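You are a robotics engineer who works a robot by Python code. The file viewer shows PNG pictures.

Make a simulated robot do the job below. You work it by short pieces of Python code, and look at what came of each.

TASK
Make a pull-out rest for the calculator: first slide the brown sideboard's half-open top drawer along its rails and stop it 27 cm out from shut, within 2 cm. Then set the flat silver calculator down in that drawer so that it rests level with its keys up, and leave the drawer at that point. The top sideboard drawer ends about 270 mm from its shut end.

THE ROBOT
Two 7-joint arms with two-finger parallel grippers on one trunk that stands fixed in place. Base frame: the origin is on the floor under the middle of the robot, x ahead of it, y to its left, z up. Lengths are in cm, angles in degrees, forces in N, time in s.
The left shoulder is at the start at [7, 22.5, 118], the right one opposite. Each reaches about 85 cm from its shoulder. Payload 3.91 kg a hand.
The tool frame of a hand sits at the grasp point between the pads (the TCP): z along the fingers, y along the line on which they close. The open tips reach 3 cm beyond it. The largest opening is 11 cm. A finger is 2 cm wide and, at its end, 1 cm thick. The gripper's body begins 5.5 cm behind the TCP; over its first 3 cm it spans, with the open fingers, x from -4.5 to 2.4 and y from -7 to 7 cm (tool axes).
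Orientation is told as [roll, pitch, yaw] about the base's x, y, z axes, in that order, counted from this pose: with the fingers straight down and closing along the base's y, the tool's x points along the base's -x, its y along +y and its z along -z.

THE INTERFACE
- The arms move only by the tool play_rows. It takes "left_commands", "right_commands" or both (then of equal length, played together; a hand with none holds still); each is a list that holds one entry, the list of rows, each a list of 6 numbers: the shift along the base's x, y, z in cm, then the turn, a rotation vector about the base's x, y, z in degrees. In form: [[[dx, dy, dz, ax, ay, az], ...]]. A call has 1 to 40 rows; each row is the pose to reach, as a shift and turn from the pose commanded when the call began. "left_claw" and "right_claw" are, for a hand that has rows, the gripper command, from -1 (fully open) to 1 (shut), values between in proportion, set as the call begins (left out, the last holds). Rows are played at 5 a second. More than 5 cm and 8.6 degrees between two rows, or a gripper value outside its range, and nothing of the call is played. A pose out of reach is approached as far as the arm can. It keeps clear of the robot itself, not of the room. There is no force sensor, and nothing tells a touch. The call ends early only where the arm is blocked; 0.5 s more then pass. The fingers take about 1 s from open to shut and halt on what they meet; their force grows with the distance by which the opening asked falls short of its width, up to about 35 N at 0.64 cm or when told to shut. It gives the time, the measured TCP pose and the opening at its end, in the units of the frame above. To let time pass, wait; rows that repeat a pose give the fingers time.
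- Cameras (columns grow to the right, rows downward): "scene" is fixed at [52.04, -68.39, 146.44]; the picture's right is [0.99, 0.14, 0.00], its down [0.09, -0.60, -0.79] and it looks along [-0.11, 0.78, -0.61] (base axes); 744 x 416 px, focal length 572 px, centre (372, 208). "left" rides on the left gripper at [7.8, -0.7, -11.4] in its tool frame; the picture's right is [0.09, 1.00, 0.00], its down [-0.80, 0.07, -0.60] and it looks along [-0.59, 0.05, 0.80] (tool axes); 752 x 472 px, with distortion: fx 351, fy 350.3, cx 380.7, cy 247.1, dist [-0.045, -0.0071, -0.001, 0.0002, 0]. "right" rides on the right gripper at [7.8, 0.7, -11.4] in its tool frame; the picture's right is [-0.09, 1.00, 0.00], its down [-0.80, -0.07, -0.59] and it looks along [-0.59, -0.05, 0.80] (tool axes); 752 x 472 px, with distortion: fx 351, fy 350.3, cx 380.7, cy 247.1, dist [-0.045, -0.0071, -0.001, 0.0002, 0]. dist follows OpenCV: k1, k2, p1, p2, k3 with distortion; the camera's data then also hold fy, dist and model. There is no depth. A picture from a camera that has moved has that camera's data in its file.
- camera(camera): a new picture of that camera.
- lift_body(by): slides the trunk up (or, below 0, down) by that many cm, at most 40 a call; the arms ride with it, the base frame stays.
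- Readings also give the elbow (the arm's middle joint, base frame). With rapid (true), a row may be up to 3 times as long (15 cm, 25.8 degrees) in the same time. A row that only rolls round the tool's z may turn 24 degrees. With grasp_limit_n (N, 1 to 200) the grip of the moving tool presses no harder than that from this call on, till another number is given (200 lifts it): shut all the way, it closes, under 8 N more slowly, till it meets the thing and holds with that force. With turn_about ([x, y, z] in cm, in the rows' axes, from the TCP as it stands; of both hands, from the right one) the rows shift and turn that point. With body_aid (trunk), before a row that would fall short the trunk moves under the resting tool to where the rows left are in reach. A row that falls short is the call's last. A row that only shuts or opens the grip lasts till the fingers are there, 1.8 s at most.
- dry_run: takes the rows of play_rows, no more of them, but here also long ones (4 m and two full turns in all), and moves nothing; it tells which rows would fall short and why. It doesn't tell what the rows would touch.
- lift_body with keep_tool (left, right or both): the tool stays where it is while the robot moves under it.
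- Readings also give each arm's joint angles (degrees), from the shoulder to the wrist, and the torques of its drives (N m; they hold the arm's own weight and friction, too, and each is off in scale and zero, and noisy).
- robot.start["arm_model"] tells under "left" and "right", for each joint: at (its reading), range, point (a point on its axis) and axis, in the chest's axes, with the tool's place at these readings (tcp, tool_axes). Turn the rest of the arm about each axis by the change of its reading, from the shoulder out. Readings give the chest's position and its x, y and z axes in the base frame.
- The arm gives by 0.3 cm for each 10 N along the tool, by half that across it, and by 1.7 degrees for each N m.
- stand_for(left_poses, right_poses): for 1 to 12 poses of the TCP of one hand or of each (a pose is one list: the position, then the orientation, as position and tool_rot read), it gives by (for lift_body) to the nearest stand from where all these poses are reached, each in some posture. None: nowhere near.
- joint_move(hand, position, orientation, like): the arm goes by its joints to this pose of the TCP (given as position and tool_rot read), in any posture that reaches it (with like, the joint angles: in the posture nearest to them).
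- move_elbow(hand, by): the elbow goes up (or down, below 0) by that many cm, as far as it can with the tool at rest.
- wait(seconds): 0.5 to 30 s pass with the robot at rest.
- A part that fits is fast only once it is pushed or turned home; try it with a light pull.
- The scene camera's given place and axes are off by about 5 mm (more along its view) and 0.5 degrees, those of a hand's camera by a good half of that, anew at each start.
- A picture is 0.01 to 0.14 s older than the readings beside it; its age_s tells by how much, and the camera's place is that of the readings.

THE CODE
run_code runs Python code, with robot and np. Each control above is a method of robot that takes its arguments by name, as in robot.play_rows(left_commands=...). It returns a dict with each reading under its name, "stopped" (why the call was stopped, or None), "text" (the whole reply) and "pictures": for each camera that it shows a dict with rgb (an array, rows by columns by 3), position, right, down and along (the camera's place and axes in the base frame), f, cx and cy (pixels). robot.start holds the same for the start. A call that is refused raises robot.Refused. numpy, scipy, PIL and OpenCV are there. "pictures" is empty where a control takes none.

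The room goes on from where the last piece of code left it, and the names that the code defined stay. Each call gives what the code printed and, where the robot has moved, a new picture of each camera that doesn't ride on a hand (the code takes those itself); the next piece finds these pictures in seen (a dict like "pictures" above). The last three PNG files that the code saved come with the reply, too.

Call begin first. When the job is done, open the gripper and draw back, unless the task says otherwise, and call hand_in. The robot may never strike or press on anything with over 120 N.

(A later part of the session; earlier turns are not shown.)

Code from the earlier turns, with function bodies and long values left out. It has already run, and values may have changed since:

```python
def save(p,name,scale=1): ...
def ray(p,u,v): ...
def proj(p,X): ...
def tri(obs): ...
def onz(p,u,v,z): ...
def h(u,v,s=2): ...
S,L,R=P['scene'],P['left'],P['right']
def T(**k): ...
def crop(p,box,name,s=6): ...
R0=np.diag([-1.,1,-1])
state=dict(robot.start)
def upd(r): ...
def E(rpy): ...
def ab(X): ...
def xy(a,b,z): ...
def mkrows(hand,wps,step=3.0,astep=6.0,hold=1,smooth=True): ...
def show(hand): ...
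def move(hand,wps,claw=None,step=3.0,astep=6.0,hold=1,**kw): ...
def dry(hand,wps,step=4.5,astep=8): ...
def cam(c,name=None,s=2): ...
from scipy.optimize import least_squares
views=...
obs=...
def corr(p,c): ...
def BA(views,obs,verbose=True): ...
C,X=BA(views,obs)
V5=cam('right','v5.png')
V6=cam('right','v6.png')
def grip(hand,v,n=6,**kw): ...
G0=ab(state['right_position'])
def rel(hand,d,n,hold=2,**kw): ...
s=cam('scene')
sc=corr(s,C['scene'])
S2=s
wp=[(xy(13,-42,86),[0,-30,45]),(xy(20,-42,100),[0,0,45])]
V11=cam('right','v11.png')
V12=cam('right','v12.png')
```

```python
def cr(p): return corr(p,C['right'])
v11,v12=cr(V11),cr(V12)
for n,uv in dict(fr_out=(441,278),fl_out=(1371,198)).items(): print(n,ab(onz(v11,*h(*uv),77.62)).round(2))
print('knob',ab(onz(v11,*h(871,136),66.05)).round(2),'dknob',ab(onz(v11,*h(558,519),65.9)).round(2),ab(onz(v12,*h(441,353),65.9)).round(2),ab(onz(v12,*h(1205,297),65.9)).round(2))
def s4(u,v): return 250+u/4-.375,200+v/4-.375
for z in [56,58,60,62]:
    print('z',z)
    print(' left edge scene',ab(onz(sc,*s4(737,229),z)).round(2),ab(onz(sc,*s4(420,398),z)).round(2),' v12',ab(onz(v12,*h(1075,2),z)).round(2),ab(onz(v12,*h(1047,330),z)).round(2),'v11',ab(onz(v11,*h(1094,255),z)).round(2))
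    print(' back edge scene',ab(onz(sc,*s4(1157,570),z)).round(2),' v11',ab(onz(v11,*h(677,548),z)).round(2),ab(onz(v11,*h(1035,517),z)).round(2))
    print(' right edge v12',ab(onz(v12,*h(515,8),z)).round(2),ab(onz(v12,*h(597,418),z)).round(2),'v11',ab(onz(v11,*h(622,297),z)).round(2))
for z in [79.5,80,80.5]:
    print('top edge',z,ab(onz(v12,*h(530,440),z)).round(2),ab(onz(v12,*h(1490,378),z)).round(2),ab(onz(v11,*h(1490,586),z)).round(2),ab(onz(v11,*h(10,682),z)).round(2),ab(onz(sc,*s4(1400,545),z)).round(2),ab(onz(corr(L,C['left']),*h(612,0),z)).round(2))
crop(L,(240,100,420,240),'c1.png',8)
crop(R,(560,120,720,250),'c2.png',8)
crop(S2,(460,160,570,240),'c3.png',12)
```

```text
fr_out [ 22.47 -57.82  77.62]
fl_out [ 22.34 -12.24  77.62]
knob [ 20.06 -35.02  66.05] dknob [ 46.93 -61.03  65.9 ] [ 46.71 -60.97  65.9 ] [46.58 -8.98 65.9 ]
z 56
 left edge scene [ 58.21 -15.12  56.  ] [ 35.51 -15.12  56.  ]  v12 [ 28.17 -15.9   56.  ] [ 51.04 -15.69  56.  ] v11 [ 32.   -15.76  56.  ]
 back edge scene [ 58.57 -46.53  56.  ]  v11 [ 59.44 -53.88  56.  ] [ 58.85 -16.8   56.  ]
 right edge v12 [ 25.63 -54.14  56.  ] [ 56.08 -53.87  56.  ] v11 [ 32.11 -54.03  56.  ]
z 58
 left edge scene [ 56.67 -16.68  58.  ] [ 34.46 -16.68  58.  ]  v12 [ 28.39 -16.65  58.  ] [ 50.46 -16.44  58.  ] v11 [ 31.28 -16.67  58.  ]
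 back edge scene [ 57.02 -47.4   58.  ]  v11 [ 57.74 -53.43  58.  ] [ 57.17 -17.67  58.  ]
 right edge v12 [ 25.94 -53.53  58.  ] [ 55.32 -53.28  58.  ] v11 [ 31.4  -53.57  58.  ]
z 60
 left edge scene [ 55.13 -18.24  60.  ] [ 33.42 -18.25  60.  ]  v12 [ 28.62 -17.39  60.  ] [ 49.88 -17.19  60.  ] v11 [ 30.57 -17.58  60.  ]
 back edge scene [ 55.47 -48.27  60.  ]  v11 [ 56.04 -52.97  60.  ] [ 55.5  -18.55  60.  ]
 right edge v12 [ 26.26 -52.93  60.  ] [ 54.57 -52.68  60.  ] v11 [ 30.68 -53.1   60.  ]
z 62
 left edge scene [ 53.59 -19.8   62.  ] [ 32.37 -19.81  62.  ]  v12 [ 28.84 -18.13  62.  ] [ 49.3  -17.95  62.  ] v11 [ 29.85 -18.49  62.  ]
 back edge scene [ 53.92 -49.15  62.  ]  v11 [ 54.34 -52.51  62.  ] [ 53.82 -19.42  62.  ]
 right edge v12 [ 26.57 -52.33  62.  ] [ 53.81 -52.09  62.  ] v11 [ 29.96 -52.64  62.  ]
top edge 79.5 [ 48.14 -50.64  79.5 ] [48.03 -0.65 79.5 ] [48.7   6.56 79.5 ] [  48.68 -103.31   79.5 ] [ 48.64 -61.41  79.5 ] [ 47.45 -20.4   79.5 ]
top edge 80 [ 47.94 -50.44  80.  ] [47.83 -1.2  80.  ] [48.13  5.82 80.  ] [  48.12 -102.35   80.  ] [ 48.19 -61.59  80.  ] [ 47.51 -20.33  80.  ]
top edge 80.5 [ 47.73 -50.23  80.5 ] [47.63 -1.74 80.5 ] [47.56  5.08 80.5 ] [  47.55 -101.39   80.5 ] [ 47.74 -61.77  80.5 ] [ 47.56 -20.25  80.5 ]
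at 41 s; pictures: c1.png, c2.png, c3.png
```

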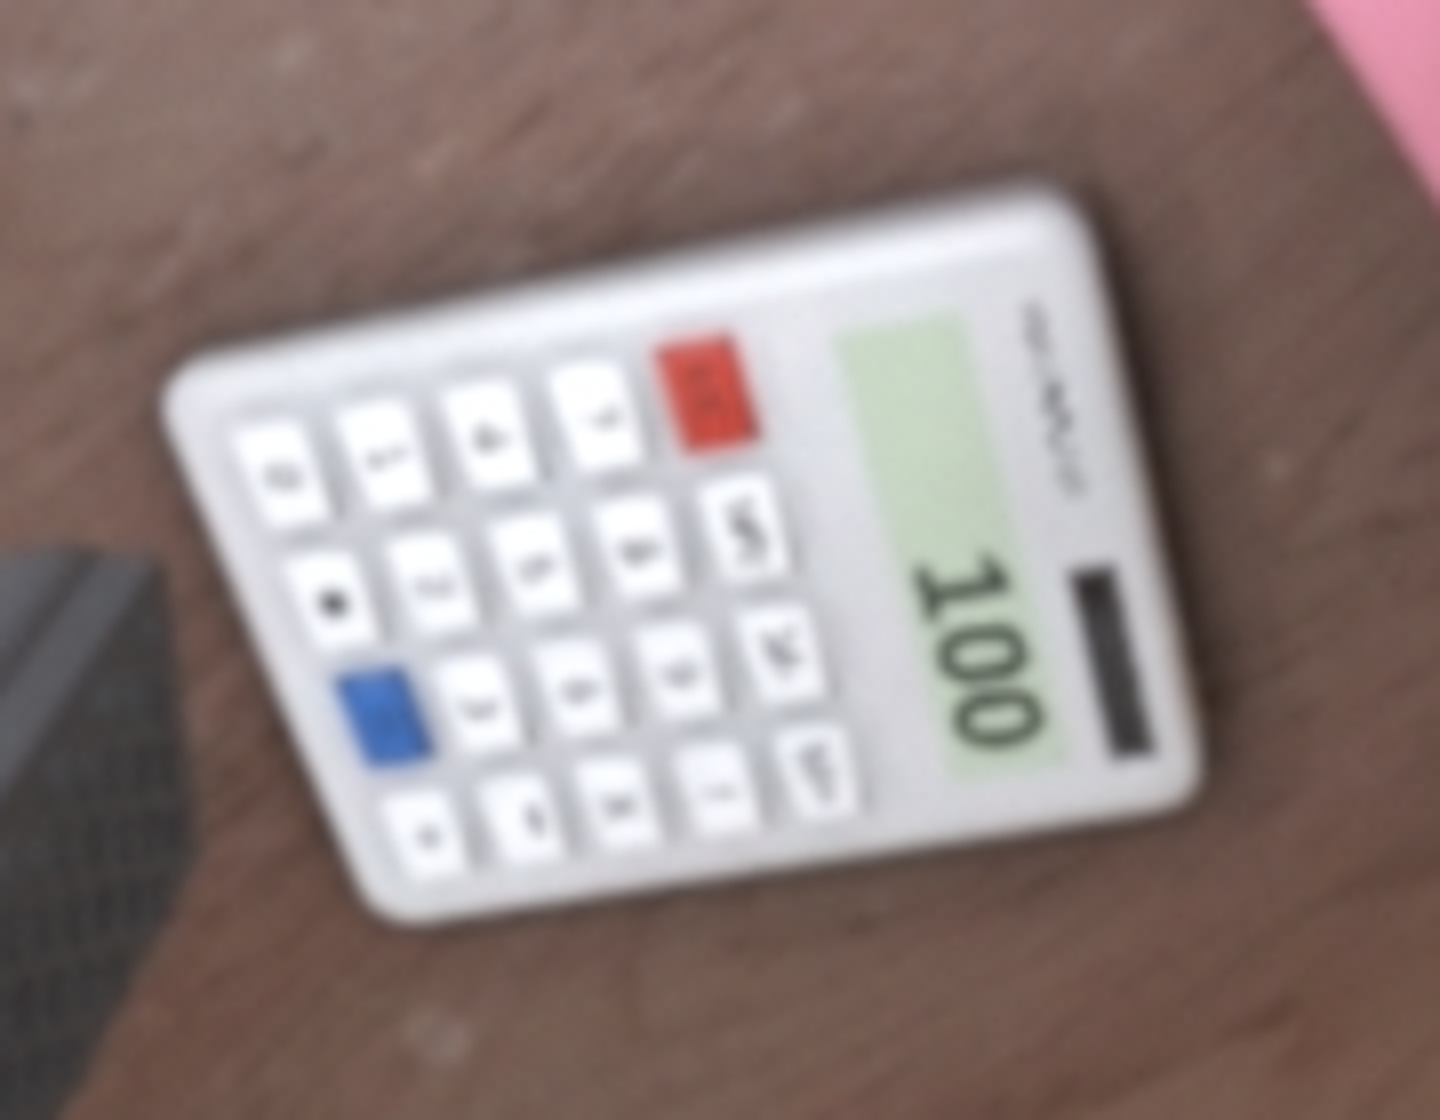

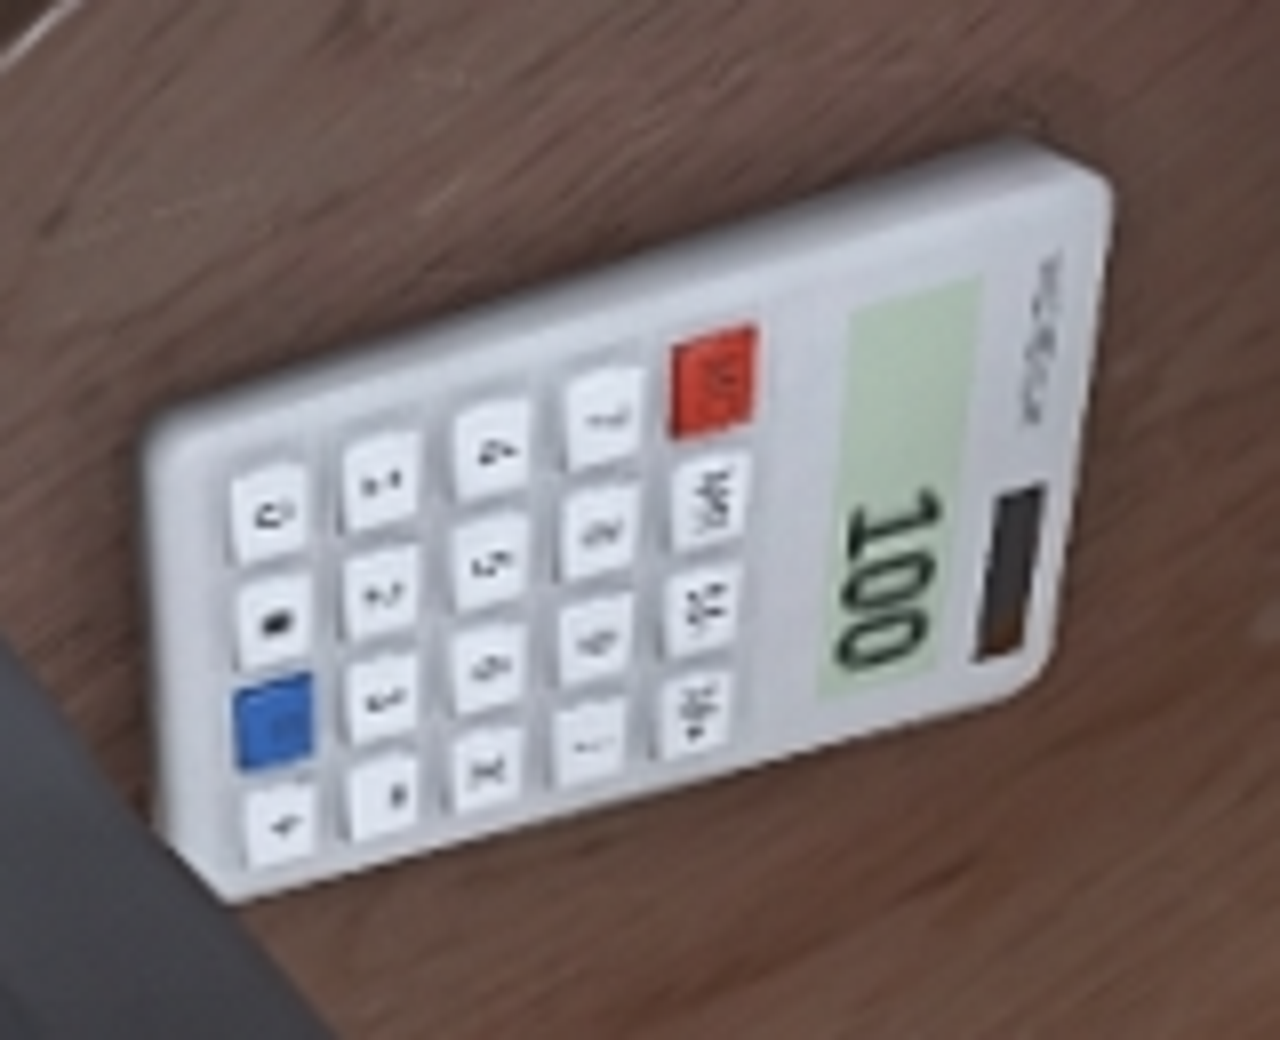

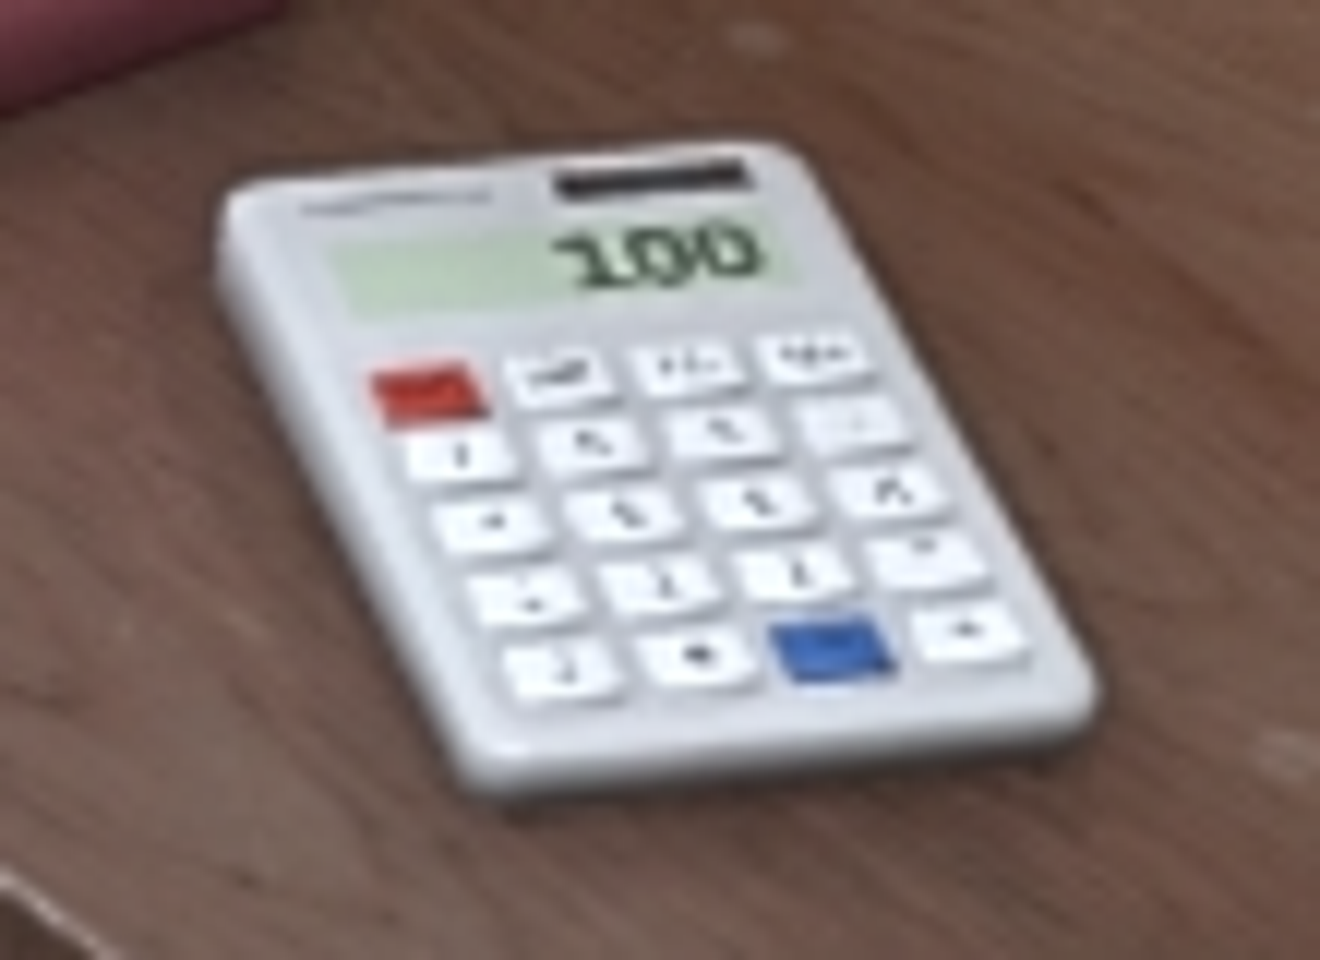

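```python
wp=[(xy(20,-42,100),[0,0,45]),([30,-30,98],[0,-10,45])]
dry('right',wp)
move('right',wp)
cc=np.array([65.9,21.8,83.6])
dry('left',[([65.9,21.8,100],[0,0,-73.5]),(cc,[0,0,-73.5]),([65.9,21.8,92],[0,0,-73.5]),(xy(36,-35,92),[0,0,-45]),(xy(36,-35,61),[0,0,-45])])
print(robot.stand_for(left_poses=[[*cc,0,0,-73.5],[*xy(36,-35,61),0,0,-45],[*xy(36,-35,92),0,0,-45]])['text'])
print(robot.stand_for(left_poses=[[*xy(36,-35,61),0,0,-45]])['text'])
```

```text
right hand would fall short: row 10 (row 10: joint 3, 4, 5 at its end (1 is at the shoulder); short by 3.2 cm and 2.0 degrees; the last pose is in reach with the trunk moved by 5.0 cm; with body_aid the robot looks for a place from which the rows are in reach)
right pos [32.05, -27.49, 98.61] ab [  3.22 -42.1   98.61] rot [0.1, -8.0, 44.8] w 10.95 
   q [158.6, 81.6, -144.0, 142.8, -84.2, 14.3, 103.9] elb [10.46, -51.95, 122.88] tau [5.89, -8.33, 5.85, -1.8, 0.24, -0.09, 0.06] chest [0.33, -0.11, 118.3] stopped None
every row is in reach
by: -20.0
by: -20.0
at 45 s; pictures: scene
```

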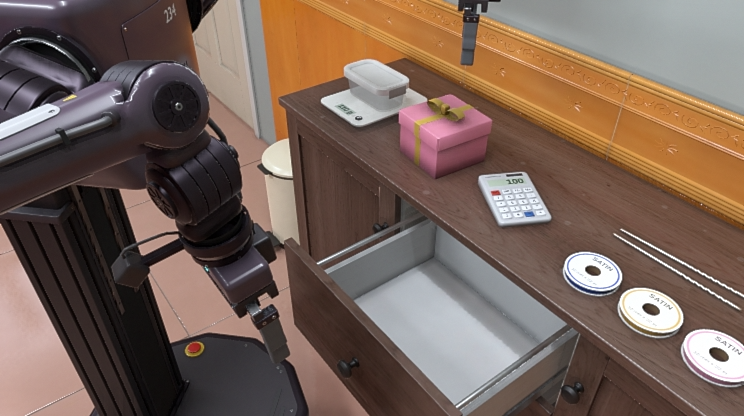

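```python
move('left',[([62,24,106],[0,0,-45]),([65.9,21.8,98],[0,0,-73.5])],claw=-1,hold=2)
W1=cam('left','w1.png')
```

```text
left pos [65.78, 21.76, 97.78] ab [ 61.9  -31.13  97.78] rot [0.2, -0.2, -73.5] w 10.99 
   q [112.4, 9.2, -142.3, 47.4, -66.6, 48.3, 54.7] elb [35.51, 26.01, 127.66] tau [26.67, -0.26, 4.27, -7.21, 0.14, -0.01, 0.05] chest [0.43, -0.04, 118.0] stopped None
at 48 s; pictures: scene, w1.png
```

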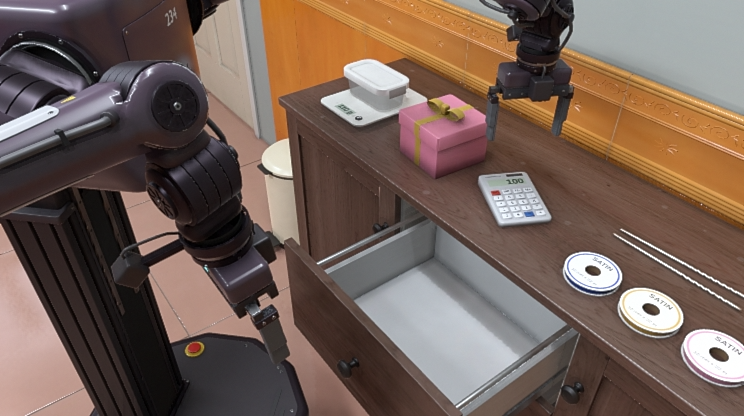

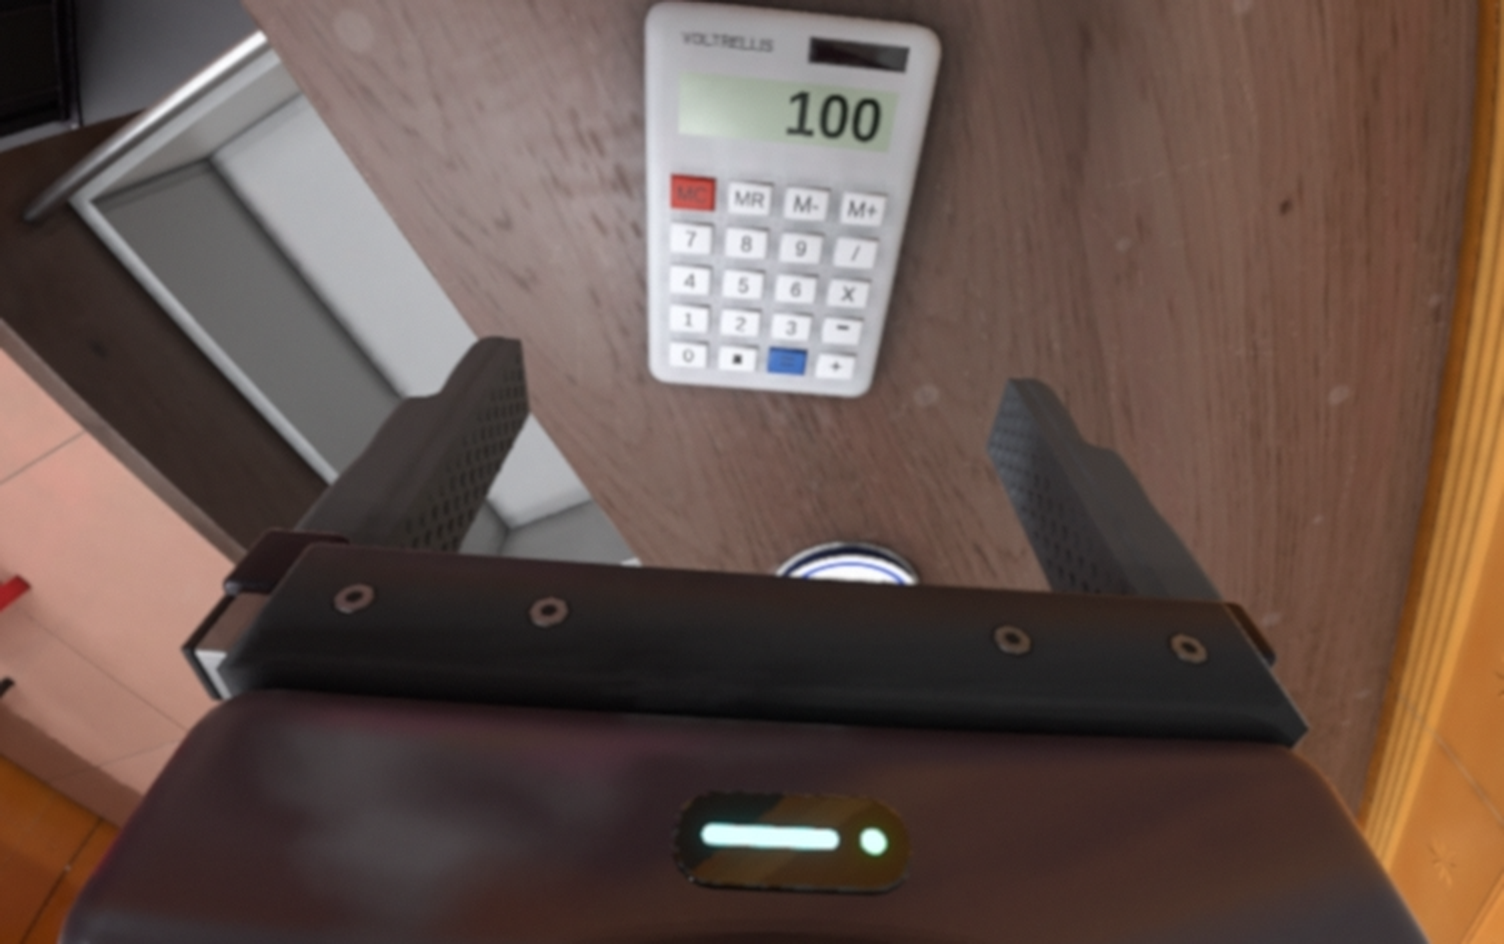

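```python
SW1=cam('scene')
move('left',[([65.9,21.8,89.5],[0,0,-73.5])],step=2,hold=2)
W2=cam('left','w2.png'); SW2=cam('scene'); stW2=dict(state)
crop(SW2,(450,80,610,240),'c1.png',7)
```

```text
left pos [65.83, 21.74, 89.72] ab [ 61.92 -31.18  89.72] rot [-0.2, 0.1, -73.4] w 10.99 
   q [100.1, 10.4, -133.2, 41.5, -67.7, 37.0, 51.2] elb [36.52, 26.47, 122.24] tau [27.26, -0.04, 4.36, -5.85, -0.02, 0.04, 0.06] chest [0.48, -0.16, 118.4] stopped None
at 50 s; pictures: scene, w2.png, c1.png
```

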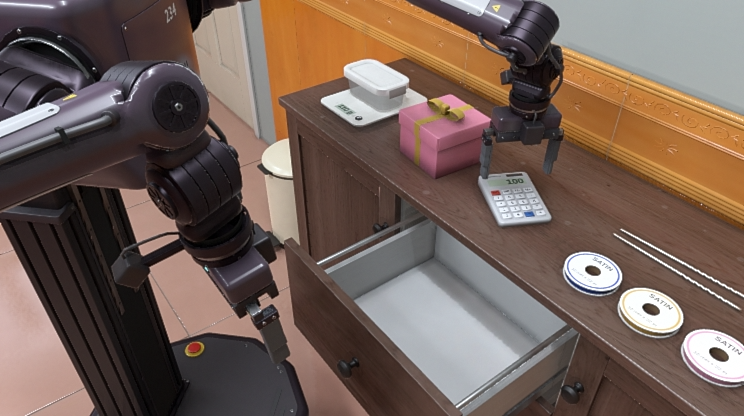

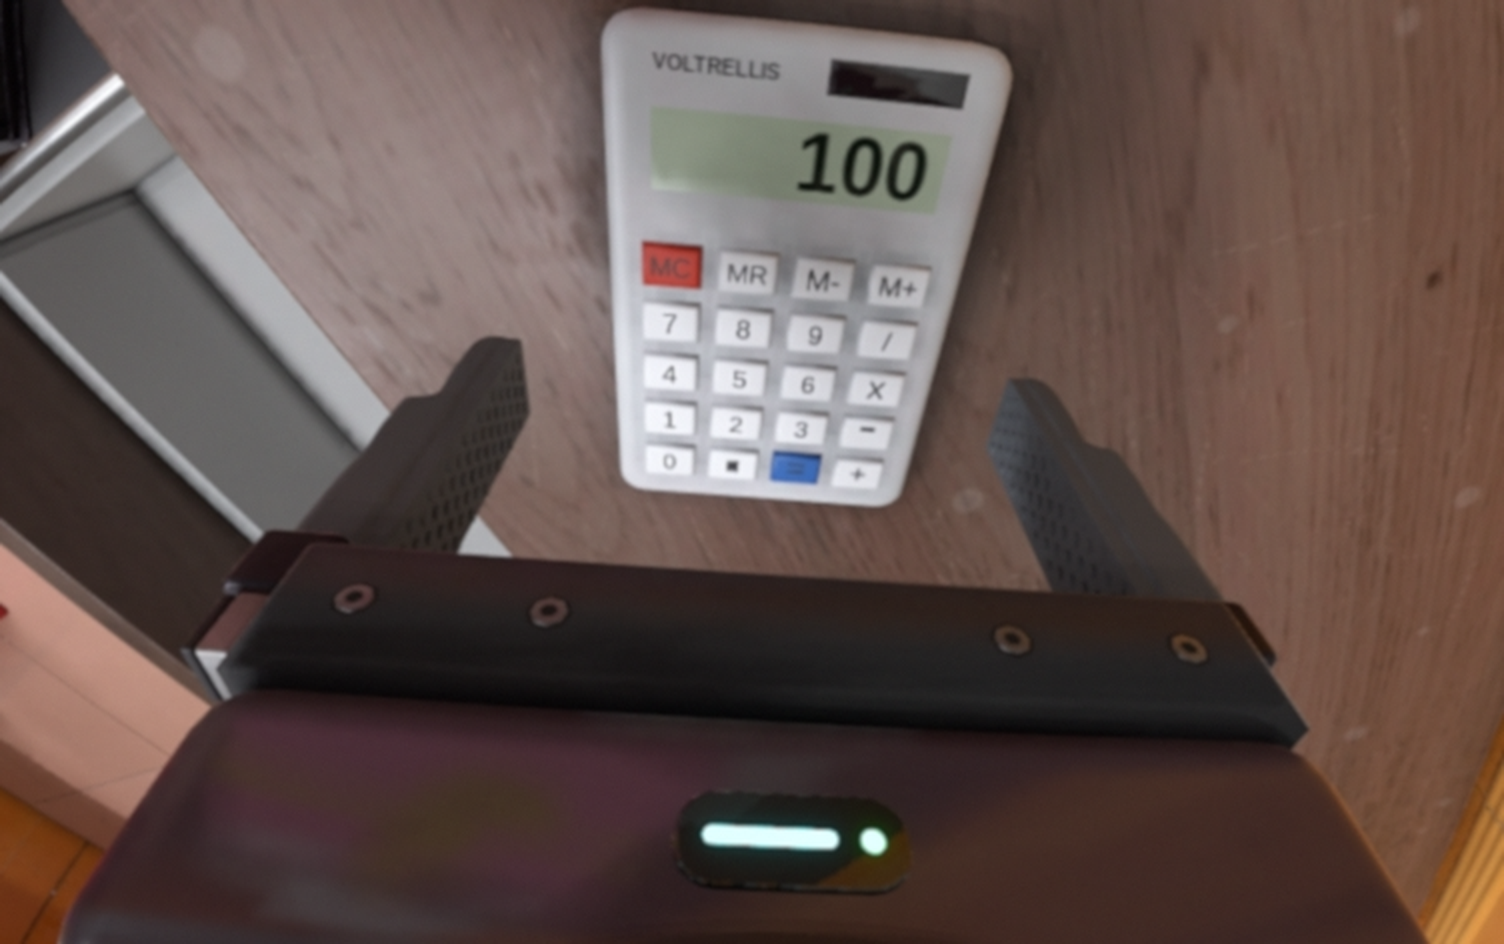

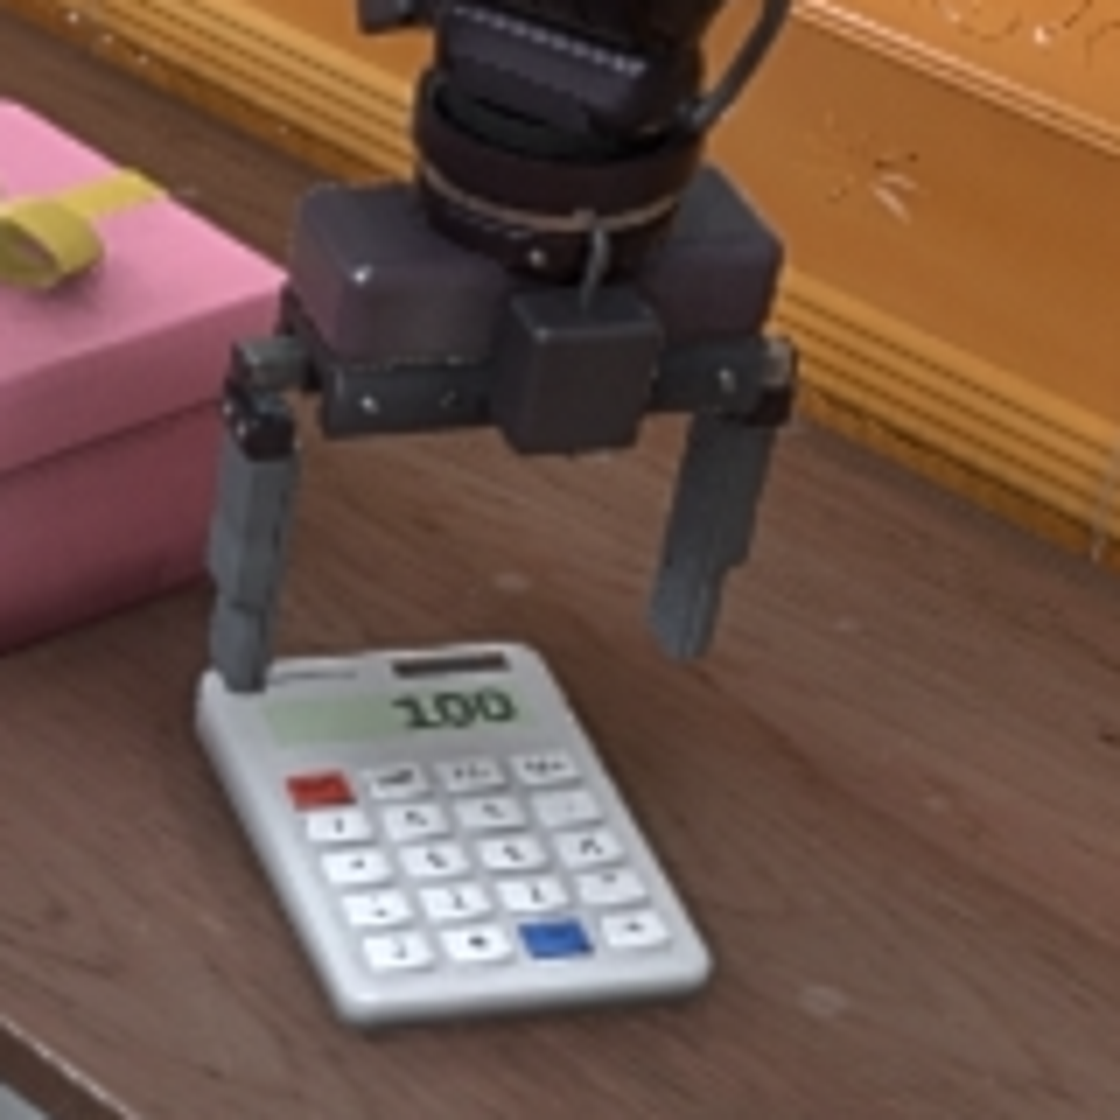

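```python
views.update(W1=(W1,'left'),W2=(W2,'left'),V11=(V11,'right'),V12=(V12,'right'),V5=(V5,'right'),V6=(V6,'right'))
obs['red'].update(W1=(692,193),W2=(671,266)); obs['blue'].update(W1=(787,361),W2=(796,467))
obs['knob'].update(V5=(743.5,310.5),V6=(731,428))
obs['dknob'].update(V11=(558,519),V12=(441,353))
obs.update(spot1=dict(W1=(924,395),W2=(967,499),L=(590,461),S=(1134,445.5)),
 spot2=dict(W1=(357,30),W2=(218,54),L=(677,37),R=(1366,101)),
 spot3=dict(W2=(1407,20),L=(868,395),R=(1440,394),S=(1046.5,325.3)),
 dot=dict(W1=(737,359),W2=(732,466),L=(563,350.3),R=(1188.7,395.3),S=(1036.2,428.5)),
 solar=dict(W1=(858,55),W2=(897,84),L=(757.3,365),R=(1372,382.7),S=(1028.2,349.5)),
 floorFL=dict(W1=(210,158),W2=(135,190)),
 floorFR=dict(W1=(508,527),V12=(515,8)),
 floorBL=dict(S=(868,514)),
 )
del obs['floorBL']
C,X=BA(views,obs)
def toolframe(st,hand):
    return np.array(st[hand+'_position']),E(st[hand+'_tool_rot']).as_matrix()@R0
w2=corr(W2,C['left']); p,M=toolframe(stW2,'left')
print('edges in tool frame')
for n,uv,z in [('L',(602,60),82.1),('L',(609,240),81.8),('L',(620,465),81.3),('R',(1012,85),82.1),('R',(962,285),81.8),('R',(905,485),81.3),('T',(660,8),82.2),('T',(970,42),82.2),('B',(650,490),81.2),('B',(870,505),81.2)]:
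    Y=onz(w2,*h(*uv),z); print(n,Y.round(2),(M.T@(Y-p)).round(2))
print('finger tip inner corners predicted',(proj(w2,[p+M@np.array(t) for t in [(1,-5.5,3),(-1,-5.5,3),(1,5.5,3),(-1,5.5,3)]])*2+.5).round(0))
```

```text
knob [ 31.63 -35.02  65.83] {'S': 0.8, 'R': 0.8, 'V1': 0.5, 'V2': 0.7, 'V3': 0.0, 'V4': 0.7, 'V5': 1.6, 'V6': 0.6}
knob_base [ 33.88 -35.05  65.89] {'R': 1.6, 'V1': 1.0, 'V2': 1.0, 'V3': 0.7}
dknob [ 46.73 -61.    65.61] {'S': 0.3, 'R': 0.8, 'V1': 0.8, 'V2': 0.4, 'V3': 0.4, 'V4': 0.3, 'V11': 0.7, 'V12': 0.8}
dknob_base [ 48.75 -61.04  66.05] {'R': 1.2, 'V1': 1.3, 'V2': 1.0, 'V3': 1.4, 'V4': 0.7}
lknob [ 47.4  -34.83  17.37] {'V1': 0.9, 'V2': 0.7}
fr_out [ 34.16 -57.77  77.32] {'S': 0.3, 'L': 0.3, 'R': 1.2, 'V1': 0.5, 'V2': 1.7, 'V3': 0.5, 'V4': 0.3}
fr_in [ 35.68 -57.85  77.3 ] {'S': 0.3, 'L': 0.9, 'R': 0.8, 'V1': 0.3, 'V2': 1.7, 'V3': 1.2, 'V4': 1.1}
fl_out [ 34.   -12.22  77.53] {'S': 0.7, 'V1': 0.1, 'V4': 0.3}
fl_in [ 35.65 -11.84  77.43] {'S': 1.0, 'V1': 1.9, 'V4': 0.9}
fr_bot [ 34.08 -57.74  54.15] {'R': 0.3, 'V3': 0.5, 'V4': 0.5}
red [ 59.78 -28.88  81.77] {'S': 0.2, 'L': 1.0, 'R': 0.3, 'W1': 0.2, 'W2': 0.4}
blue [ 60.38 -36.89  81.32] {'S': 0.4, 'L': 0.8, 'R': 0.2, 'W1': 0.2, 'W2': 0.4}
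pink [ 57.71 -74.14  80.98] {'S': 0.3, 'V3': 0.4, 'V4': 0.6}
bspool [ 57.58 -53.05  81.15] {'S': 0.1, 'R': 0.1}
estop [ 7.65 18.52 26.6 ] {'S': 0.2, 'V3': 1.0, 'V4': 0.5}
doorbot [ 49.27 -57.98   7.1 ] {'V1': 0.5, 'V2': 0.5, 'V3': 0.4, 'V4': 0.7}
doorpanel [ 49.43 -63.58  12.58] {'V1': 0.5, 'V2': 1.1, 'V3': 0.6, 'V4': 0.4}
spot1 [ 65.54 -41.72  79.96] {'W1': 0.6, 'W2': 0.6, 'L': 0.9, 'S': 0.3}
spot2 [ 50.86 -19.08  80.05] {'W1': 2.0, 'W2': 0.5, 'L': 0.2, 'R': 0.0}
spot3 [ 75.82 -28.72  86.35] {'W2': 0.8, 'L': 60.2, 'R': 56.1, 'S': 34.6}
dot [ 58.46 -35.85  81.55] {'W1': 0.1, 'W2': 0.4, 'L': 0.5, 'R': 0.2, 'S': 0.4}
solar [ 66.95 -27.02  81.96] {'W1': 0.5, 'W2': 0.7, 'L': 1.1, 'R': 0.2, 'S': 0.6}
floorFL [ 25.87 -16.91  57.75] {'W1': 0.2, 'W2': 0.1}
floorFR [ 25.83 -53.42  57.45] {'W1': 1.1, 'V12': 0.6}
[[ 0.2   0.27 -1.14 -0.23 -0.2  -0.05]
 [-0.4   0.38 -0.15  0.31  0.16 -0.11]
 [ 0.32  0.02 -0.1  -0.47  0.27  0.23]]
edges in tool frame
L [59.65 26.14 82.1 ] [ 5.97 -4.64  7.65]
L [60.88 21.95 81.8 ] [ 1.6  -4.66  7.94]
L [63.11 14.47 81.3 ] [-6.21 -4.65  8.43]
R [68.99 29.31 82.1 ] [6.34 5.22 7.61]
R [70.55 24.44 81.8 ] [1.23 5.32 7.9 ]
R [72.64 17.35 81.3 ] [-6.16  5.3   8.39]
T [60.63 27.65 82.2 ] [ 7.14 -3.27  7.54]
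T [67.55 29.71 82.2 ] [7.13 3.95 7.52]
B [64.38 13.75 81.2 ] [-7.26 -3.64  8.52]
B [71.94 16.05 81.2 ] [-7.22  4.26  8.49]
finger tip inner corners predicted [[ 533.  330.]
 [ 541.  408.]
 [1017.  369.]
 [ 993.  442.]]
at 50 s; pictures: none, as the robot has not moved
```

```python
del obs['spot3']['W2']
tips=[(1,-5.5,3),(-1,-5.5,3),(1,5.5,3),(-1,5.5,3)]
p,M=toolframe(stW2,'left')
known=[('W2',p+M@np.array(t),uv) for t,uv in zip(tips,[(520,339),(529,413),(1008,380),(988,448)])]
p_,M_=toolframe(robot.start,'right')
known+=[('R',p_+M_@np.array(t),uv) for t,uv in zip(tips,[(497,372),(521,440),(993,329),(984,405)])]
def BA(views,obs,verbose=True):
    names=list(obs); cams=['scene','left','right']
    X0=np.array([tri([(views[v][0],*h(*uv)) for v,uv in obs[n].items()])[0] for n in names])
    def res(x,rep=False):
        C={c:x[6*i:6*i+6] for i,c in enumerate(cams)}; X=x[18:].reshape(-1,3); out=[]
        vv={k:corr(p,C[c]) for k,(p,c) in views.items()}
        for n,Xn in zip(names,X):
            es={}
            for v,uv in obs[n].items():
                e=proj(vv[v],Xn)[0]-np.array(h(*uv)); out+=list(e/0.7); es[v]=round(float(np.linalg.norm(e)),1)
            if rep: print(n,ab(Xn).round(2),es)
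        for v,Y,uv in known:
            e=proj(vv[v],Y)[0]-np.array(h(*uv)); out+=list(e/1.5)
            if rep: print('tip',v,e.round(1))
        out+=list(C['scene']/[.5,.5,.8,.5,.5,.5])+list(C['left']/.3)+list(C['right']/.3)
        return np.array(out)
    s=least_squares(res,np.r_[np.zeros(18),X0.ravel()],loss='soft_l1')
    if verbose: res(s.x,True); print(s.x[:18].reshape(3,6).round(2))
    return {c:s.x[6*i:6*i+6] for i,c in enumerate(cams)},dict(zip(names,s.x[18:].reshape(-1,3)))
C,X=BA(views,obs)
w2=corr(W2,C['left'])
for n,uv,z in [('L',(602,60),81.7),('L',(609,240),81.4),('L',(620,465),80.9),('R',(1012,85),81.7),('R',(962,285),81.4),('R',(905,485),80.9),('T',(660,8),81.9),('T',(970,42),81.9),('B',(650,490),80.9),('B',(870,505),80.9)]:
    Y=onz(w2,*h(*uv),z); print(n,Y.round(2),(M.T@(Y-p)).round(2))
```

```text
knob [ 31.66 -35.01  65.81] {'S': 0.4, 'R': 1.1, 'V1': 0.2, 'V2': 1.3, 'V3': 0.4, 'V4': 0.6, 'V5': 1.8, 'V6': 0.2}
knob_base [ 33.9  -35.08  65.83] {'R': 1.7, 'V1': 1.1, 'V2': 1.0, 'V3': 0.7}
dknob [ 46.72 -60.98  65.53] {'S': 0.4, 'R': 0.7, 'V1': 0.8, 'V2': 0.5, 'V3': 0.4, 'V4': 0.4, 'V11': 0.6, 'V12': 0.8}
dknob_base [ 48.73 -61.03  65.99] {'R': 1.3, 'V1': 1.3, 'V2': 1.0, 'V3': 1.4, 'V4': 0.8}
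lknob [ 47.43 -34.86  17.27] {'V1': 0.9, 'V2': 0.7}
fr_out [ 34.17 -57.74  77.25] {'S': 0.1, 'L': 0.3, 'R': 1.1, 'V1': 0.6, 'V2': 1.8, 'V3': 0.6, 'V4': 0.3}
fr_in [ 35.69 -57.82  77.25] {'S': 0.2, 'L': 0.9, 'R': 0.8, 'V1': 0.3, 'V2': 1.7, 'V3': 1.3, 'V4': 1.2}
fl_out [ 34.04 -12.29  77.45] {'S': 0.8, 'V1': 0.2, 'V4': 0.1}
fl_in [ 35.67 -12.    77.39] {'S': 1.1, 'V1': 2.4, 'V4': 0.9}
fr_bot [ 34.08 -57.73  54.11] {'R': 0.4, 'V3': 0.5, 'V4': 0.5}
red [ 59.93 -28.92  81.49] {'S': 0.1, 'L': 0.8, 'R': 0.5, 'W1': 0.5, 'W2': 0.4}
blue [ 60.51 -36.95  81.09] {'S': 0.6, 'L': 0.9, 'R': 0.4, 'W1': 0.5, 'W2': 0.5}
pink [ 57.69 -74.1   80.89] {'S': 0.2, 'V3': 0.4, 'V4': 0.6}
bspool [ 57.58 -53.07  81.01] {'S': 0.0, 'R': 0.0}
estop [ 7.7  18.54 26.41] {'S': 0.1, 'V3': 1.1, 'V4': 0.5}
doorbot [ 49.26 -58.01   7.04] {'V1': 0.5, 'V2': 0.5, 'V3': 0.4, 'V4': 0.6}
doorpanel [ 49.42 -63.6   12.52] {'V1': 0.6, 'V2': 1.1, 'V3': 0.5, 'V4': 0.4}
spot1 [ 65.69 -41.8   79.75] {'W1': 0.8, 'W2': 0.6, 'L': 0.7, 'S': 0.4}
spot2 [ 50.97 -19.05  79.78] {'W1': 2.3, 'W2': 0.5, 'L': 0.7, 'R': 0.2}
spot3 [ 74.19 -23.41  79.84] {'L': 0.3, 'R': 0.0, 'S': 0.7}
dot [ 58.59 -35.91  81.31] {'W1': 0.4, 'W2': 0.3, 'L': 0.4, 'R': 0.4, 'S': 0.3}
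solar [ 67.15 -27.05  81.66] {'W1': 1.0, 'W2': 0.6, 'L': 1.2, 'R': 0.3, 'S': 0.3}
floorFL [ 25.86 -16.9   57.58] {'W1': 0.3, 'W2': 0.3}
floorFR [ 25.88 -53.36  57.57] {'W1': 0.8, 'V12': 0.5}
tip W2 [ 1.6 -1.6]
tip W2 [1.7 0.6]
tip W2 [ 0.8 -2.5]
tip W2 [-1.   0.1]
tip R [ 0.5 -0.9]
tip R [1.3 2.3]
tip R [ 0.4 -0.4]
tip R [0.4 1.6]
[[ 0.34 -0.01 -0.79 -0.44 -0.21  0.1 ]
 [-0.16  0.16 -0.09  0.08 -0.03 -0.12]
 [ 0.37 -0.    0.03 -0.44  0.22  0.24]]
L [59.76 26.24 81.7 ] [ 6.03 -4.5   8.05]
L [61.   21.99 81.4 ] [ 1.6  -4.53  8.34]
L [63.25 14.38 80.9 ] [-6.33 -4.54  8.82]
R [69.22 29.44 81.7 ] [6.39 5.48 8.01]
R [70.8 24.5 81.4] [1.21 5.58 8.3 ]
R [72.91 17.31 80.9 ] [-6.29  5.54  8.79]
T [60.77 27.78 81.9 ] [ 7.22 -3.1   7.84]
T [67.74 29.83 81.9 ] [7.19 4.17 7.82]
B [64.53 13.73 80.9 ] [-7.32 -3.5   8.82]
B [72.15 16.04 80.9 ] [-7.28  4.46  8.79]
at 50 s; pictures: none, as the robot has not moved
```

```python
tgt=p+M@np.array([0.45,0.45,0]); tgt[2]=85.3
print(tgt)
rel('left',tgt-np.array(state['left_position']),8,hold=3)
W3=cam('left','w3.png'); SW3=cam('scene'); stW3=dict(state)
crop(SW3,(450,100,590,240),'c1.png',7)
```

```text
[66.13268218 22.29980611 85.3       ]
left pos [66.15, 22.52, 85.36] ab [ 62.7  -30.85  85.36] rot [-0.2, 0.1, -73.5] w 10.99 
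   q [92.8, 8.4, -132.2, 33.1, -66.5, 35.7, 47.8] elb [36.9, 25.47, 118.68] tau [27.25, -0.25, 3.4, -5.92, 0.0, 0.07, 0.06] chest [0.54, -0.13, 118.48] stopped None
at 53 s; pictures: scene, w3.png, c1.png
```

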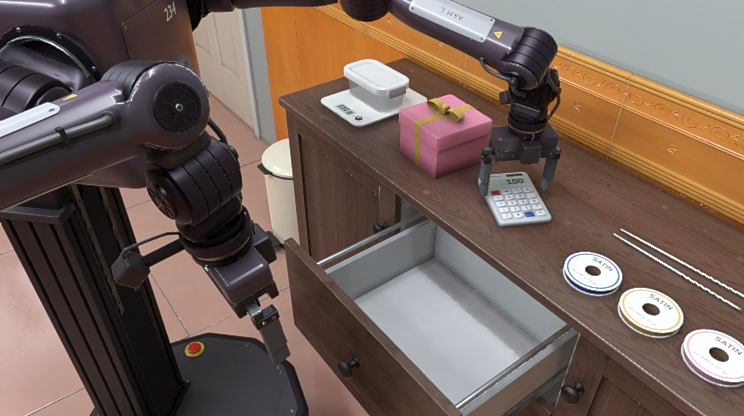

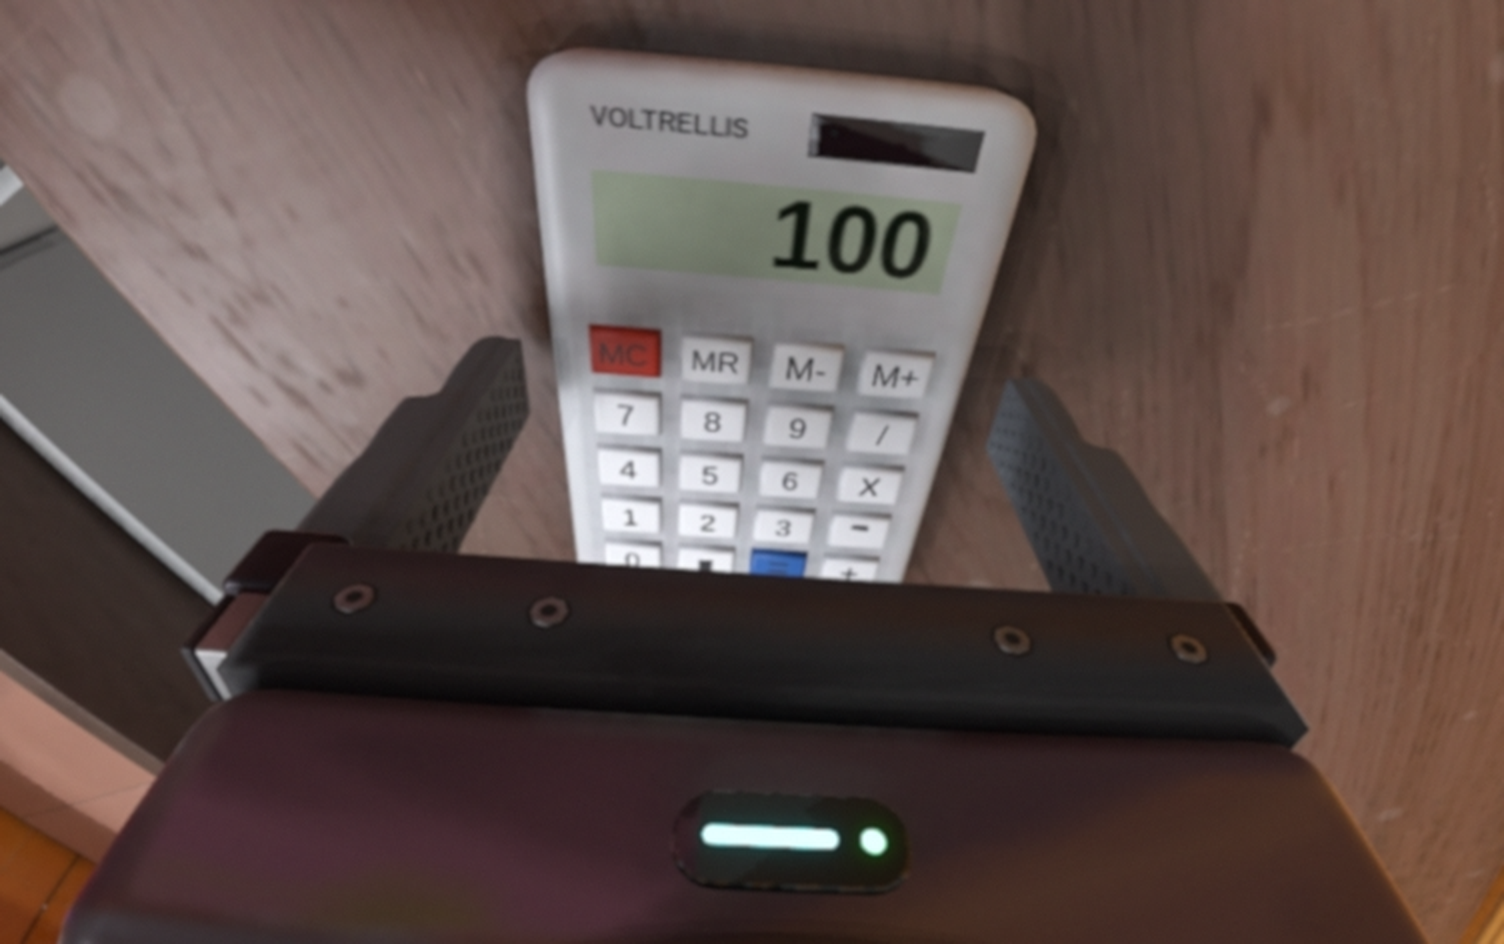

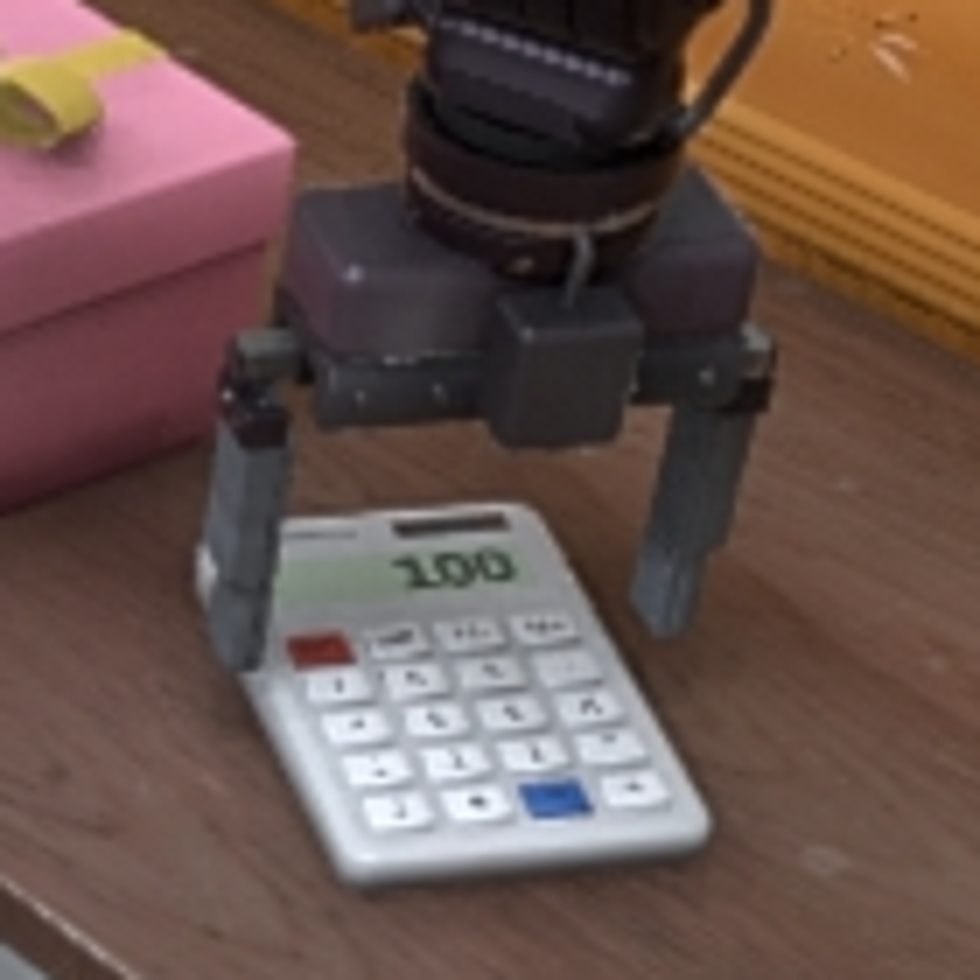

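```python
d=M@np.array([0,-0.1,0]); d[2]=83.2-state['left_position'][2]
rel('left',d,7,hold=3)
W4=cam('left','w4.png'); SW4=cam('scene'); stW4=dict(state)
crop(SW4,(460,130,580,240),'c1.png',9)
```

```text
left pos [66.08, 22.55, 83.08] ab [ 62.67 -30.78  83.08] rot [-0.2, 0.1, -73.4] w 10.99 
   q [89.8, 7.4, -132.7, 30.6, -64.6, 35.6, 48.1] elb [36.81, 24.95, 117.24] tau [27.23, -0.4, 2.55, -6.36, -0.02, 0.12, 0.03] chest [0.53, -0.11, 118.48] stopped None
at 55 s; pictures: scene, w4.png, c1.png
```

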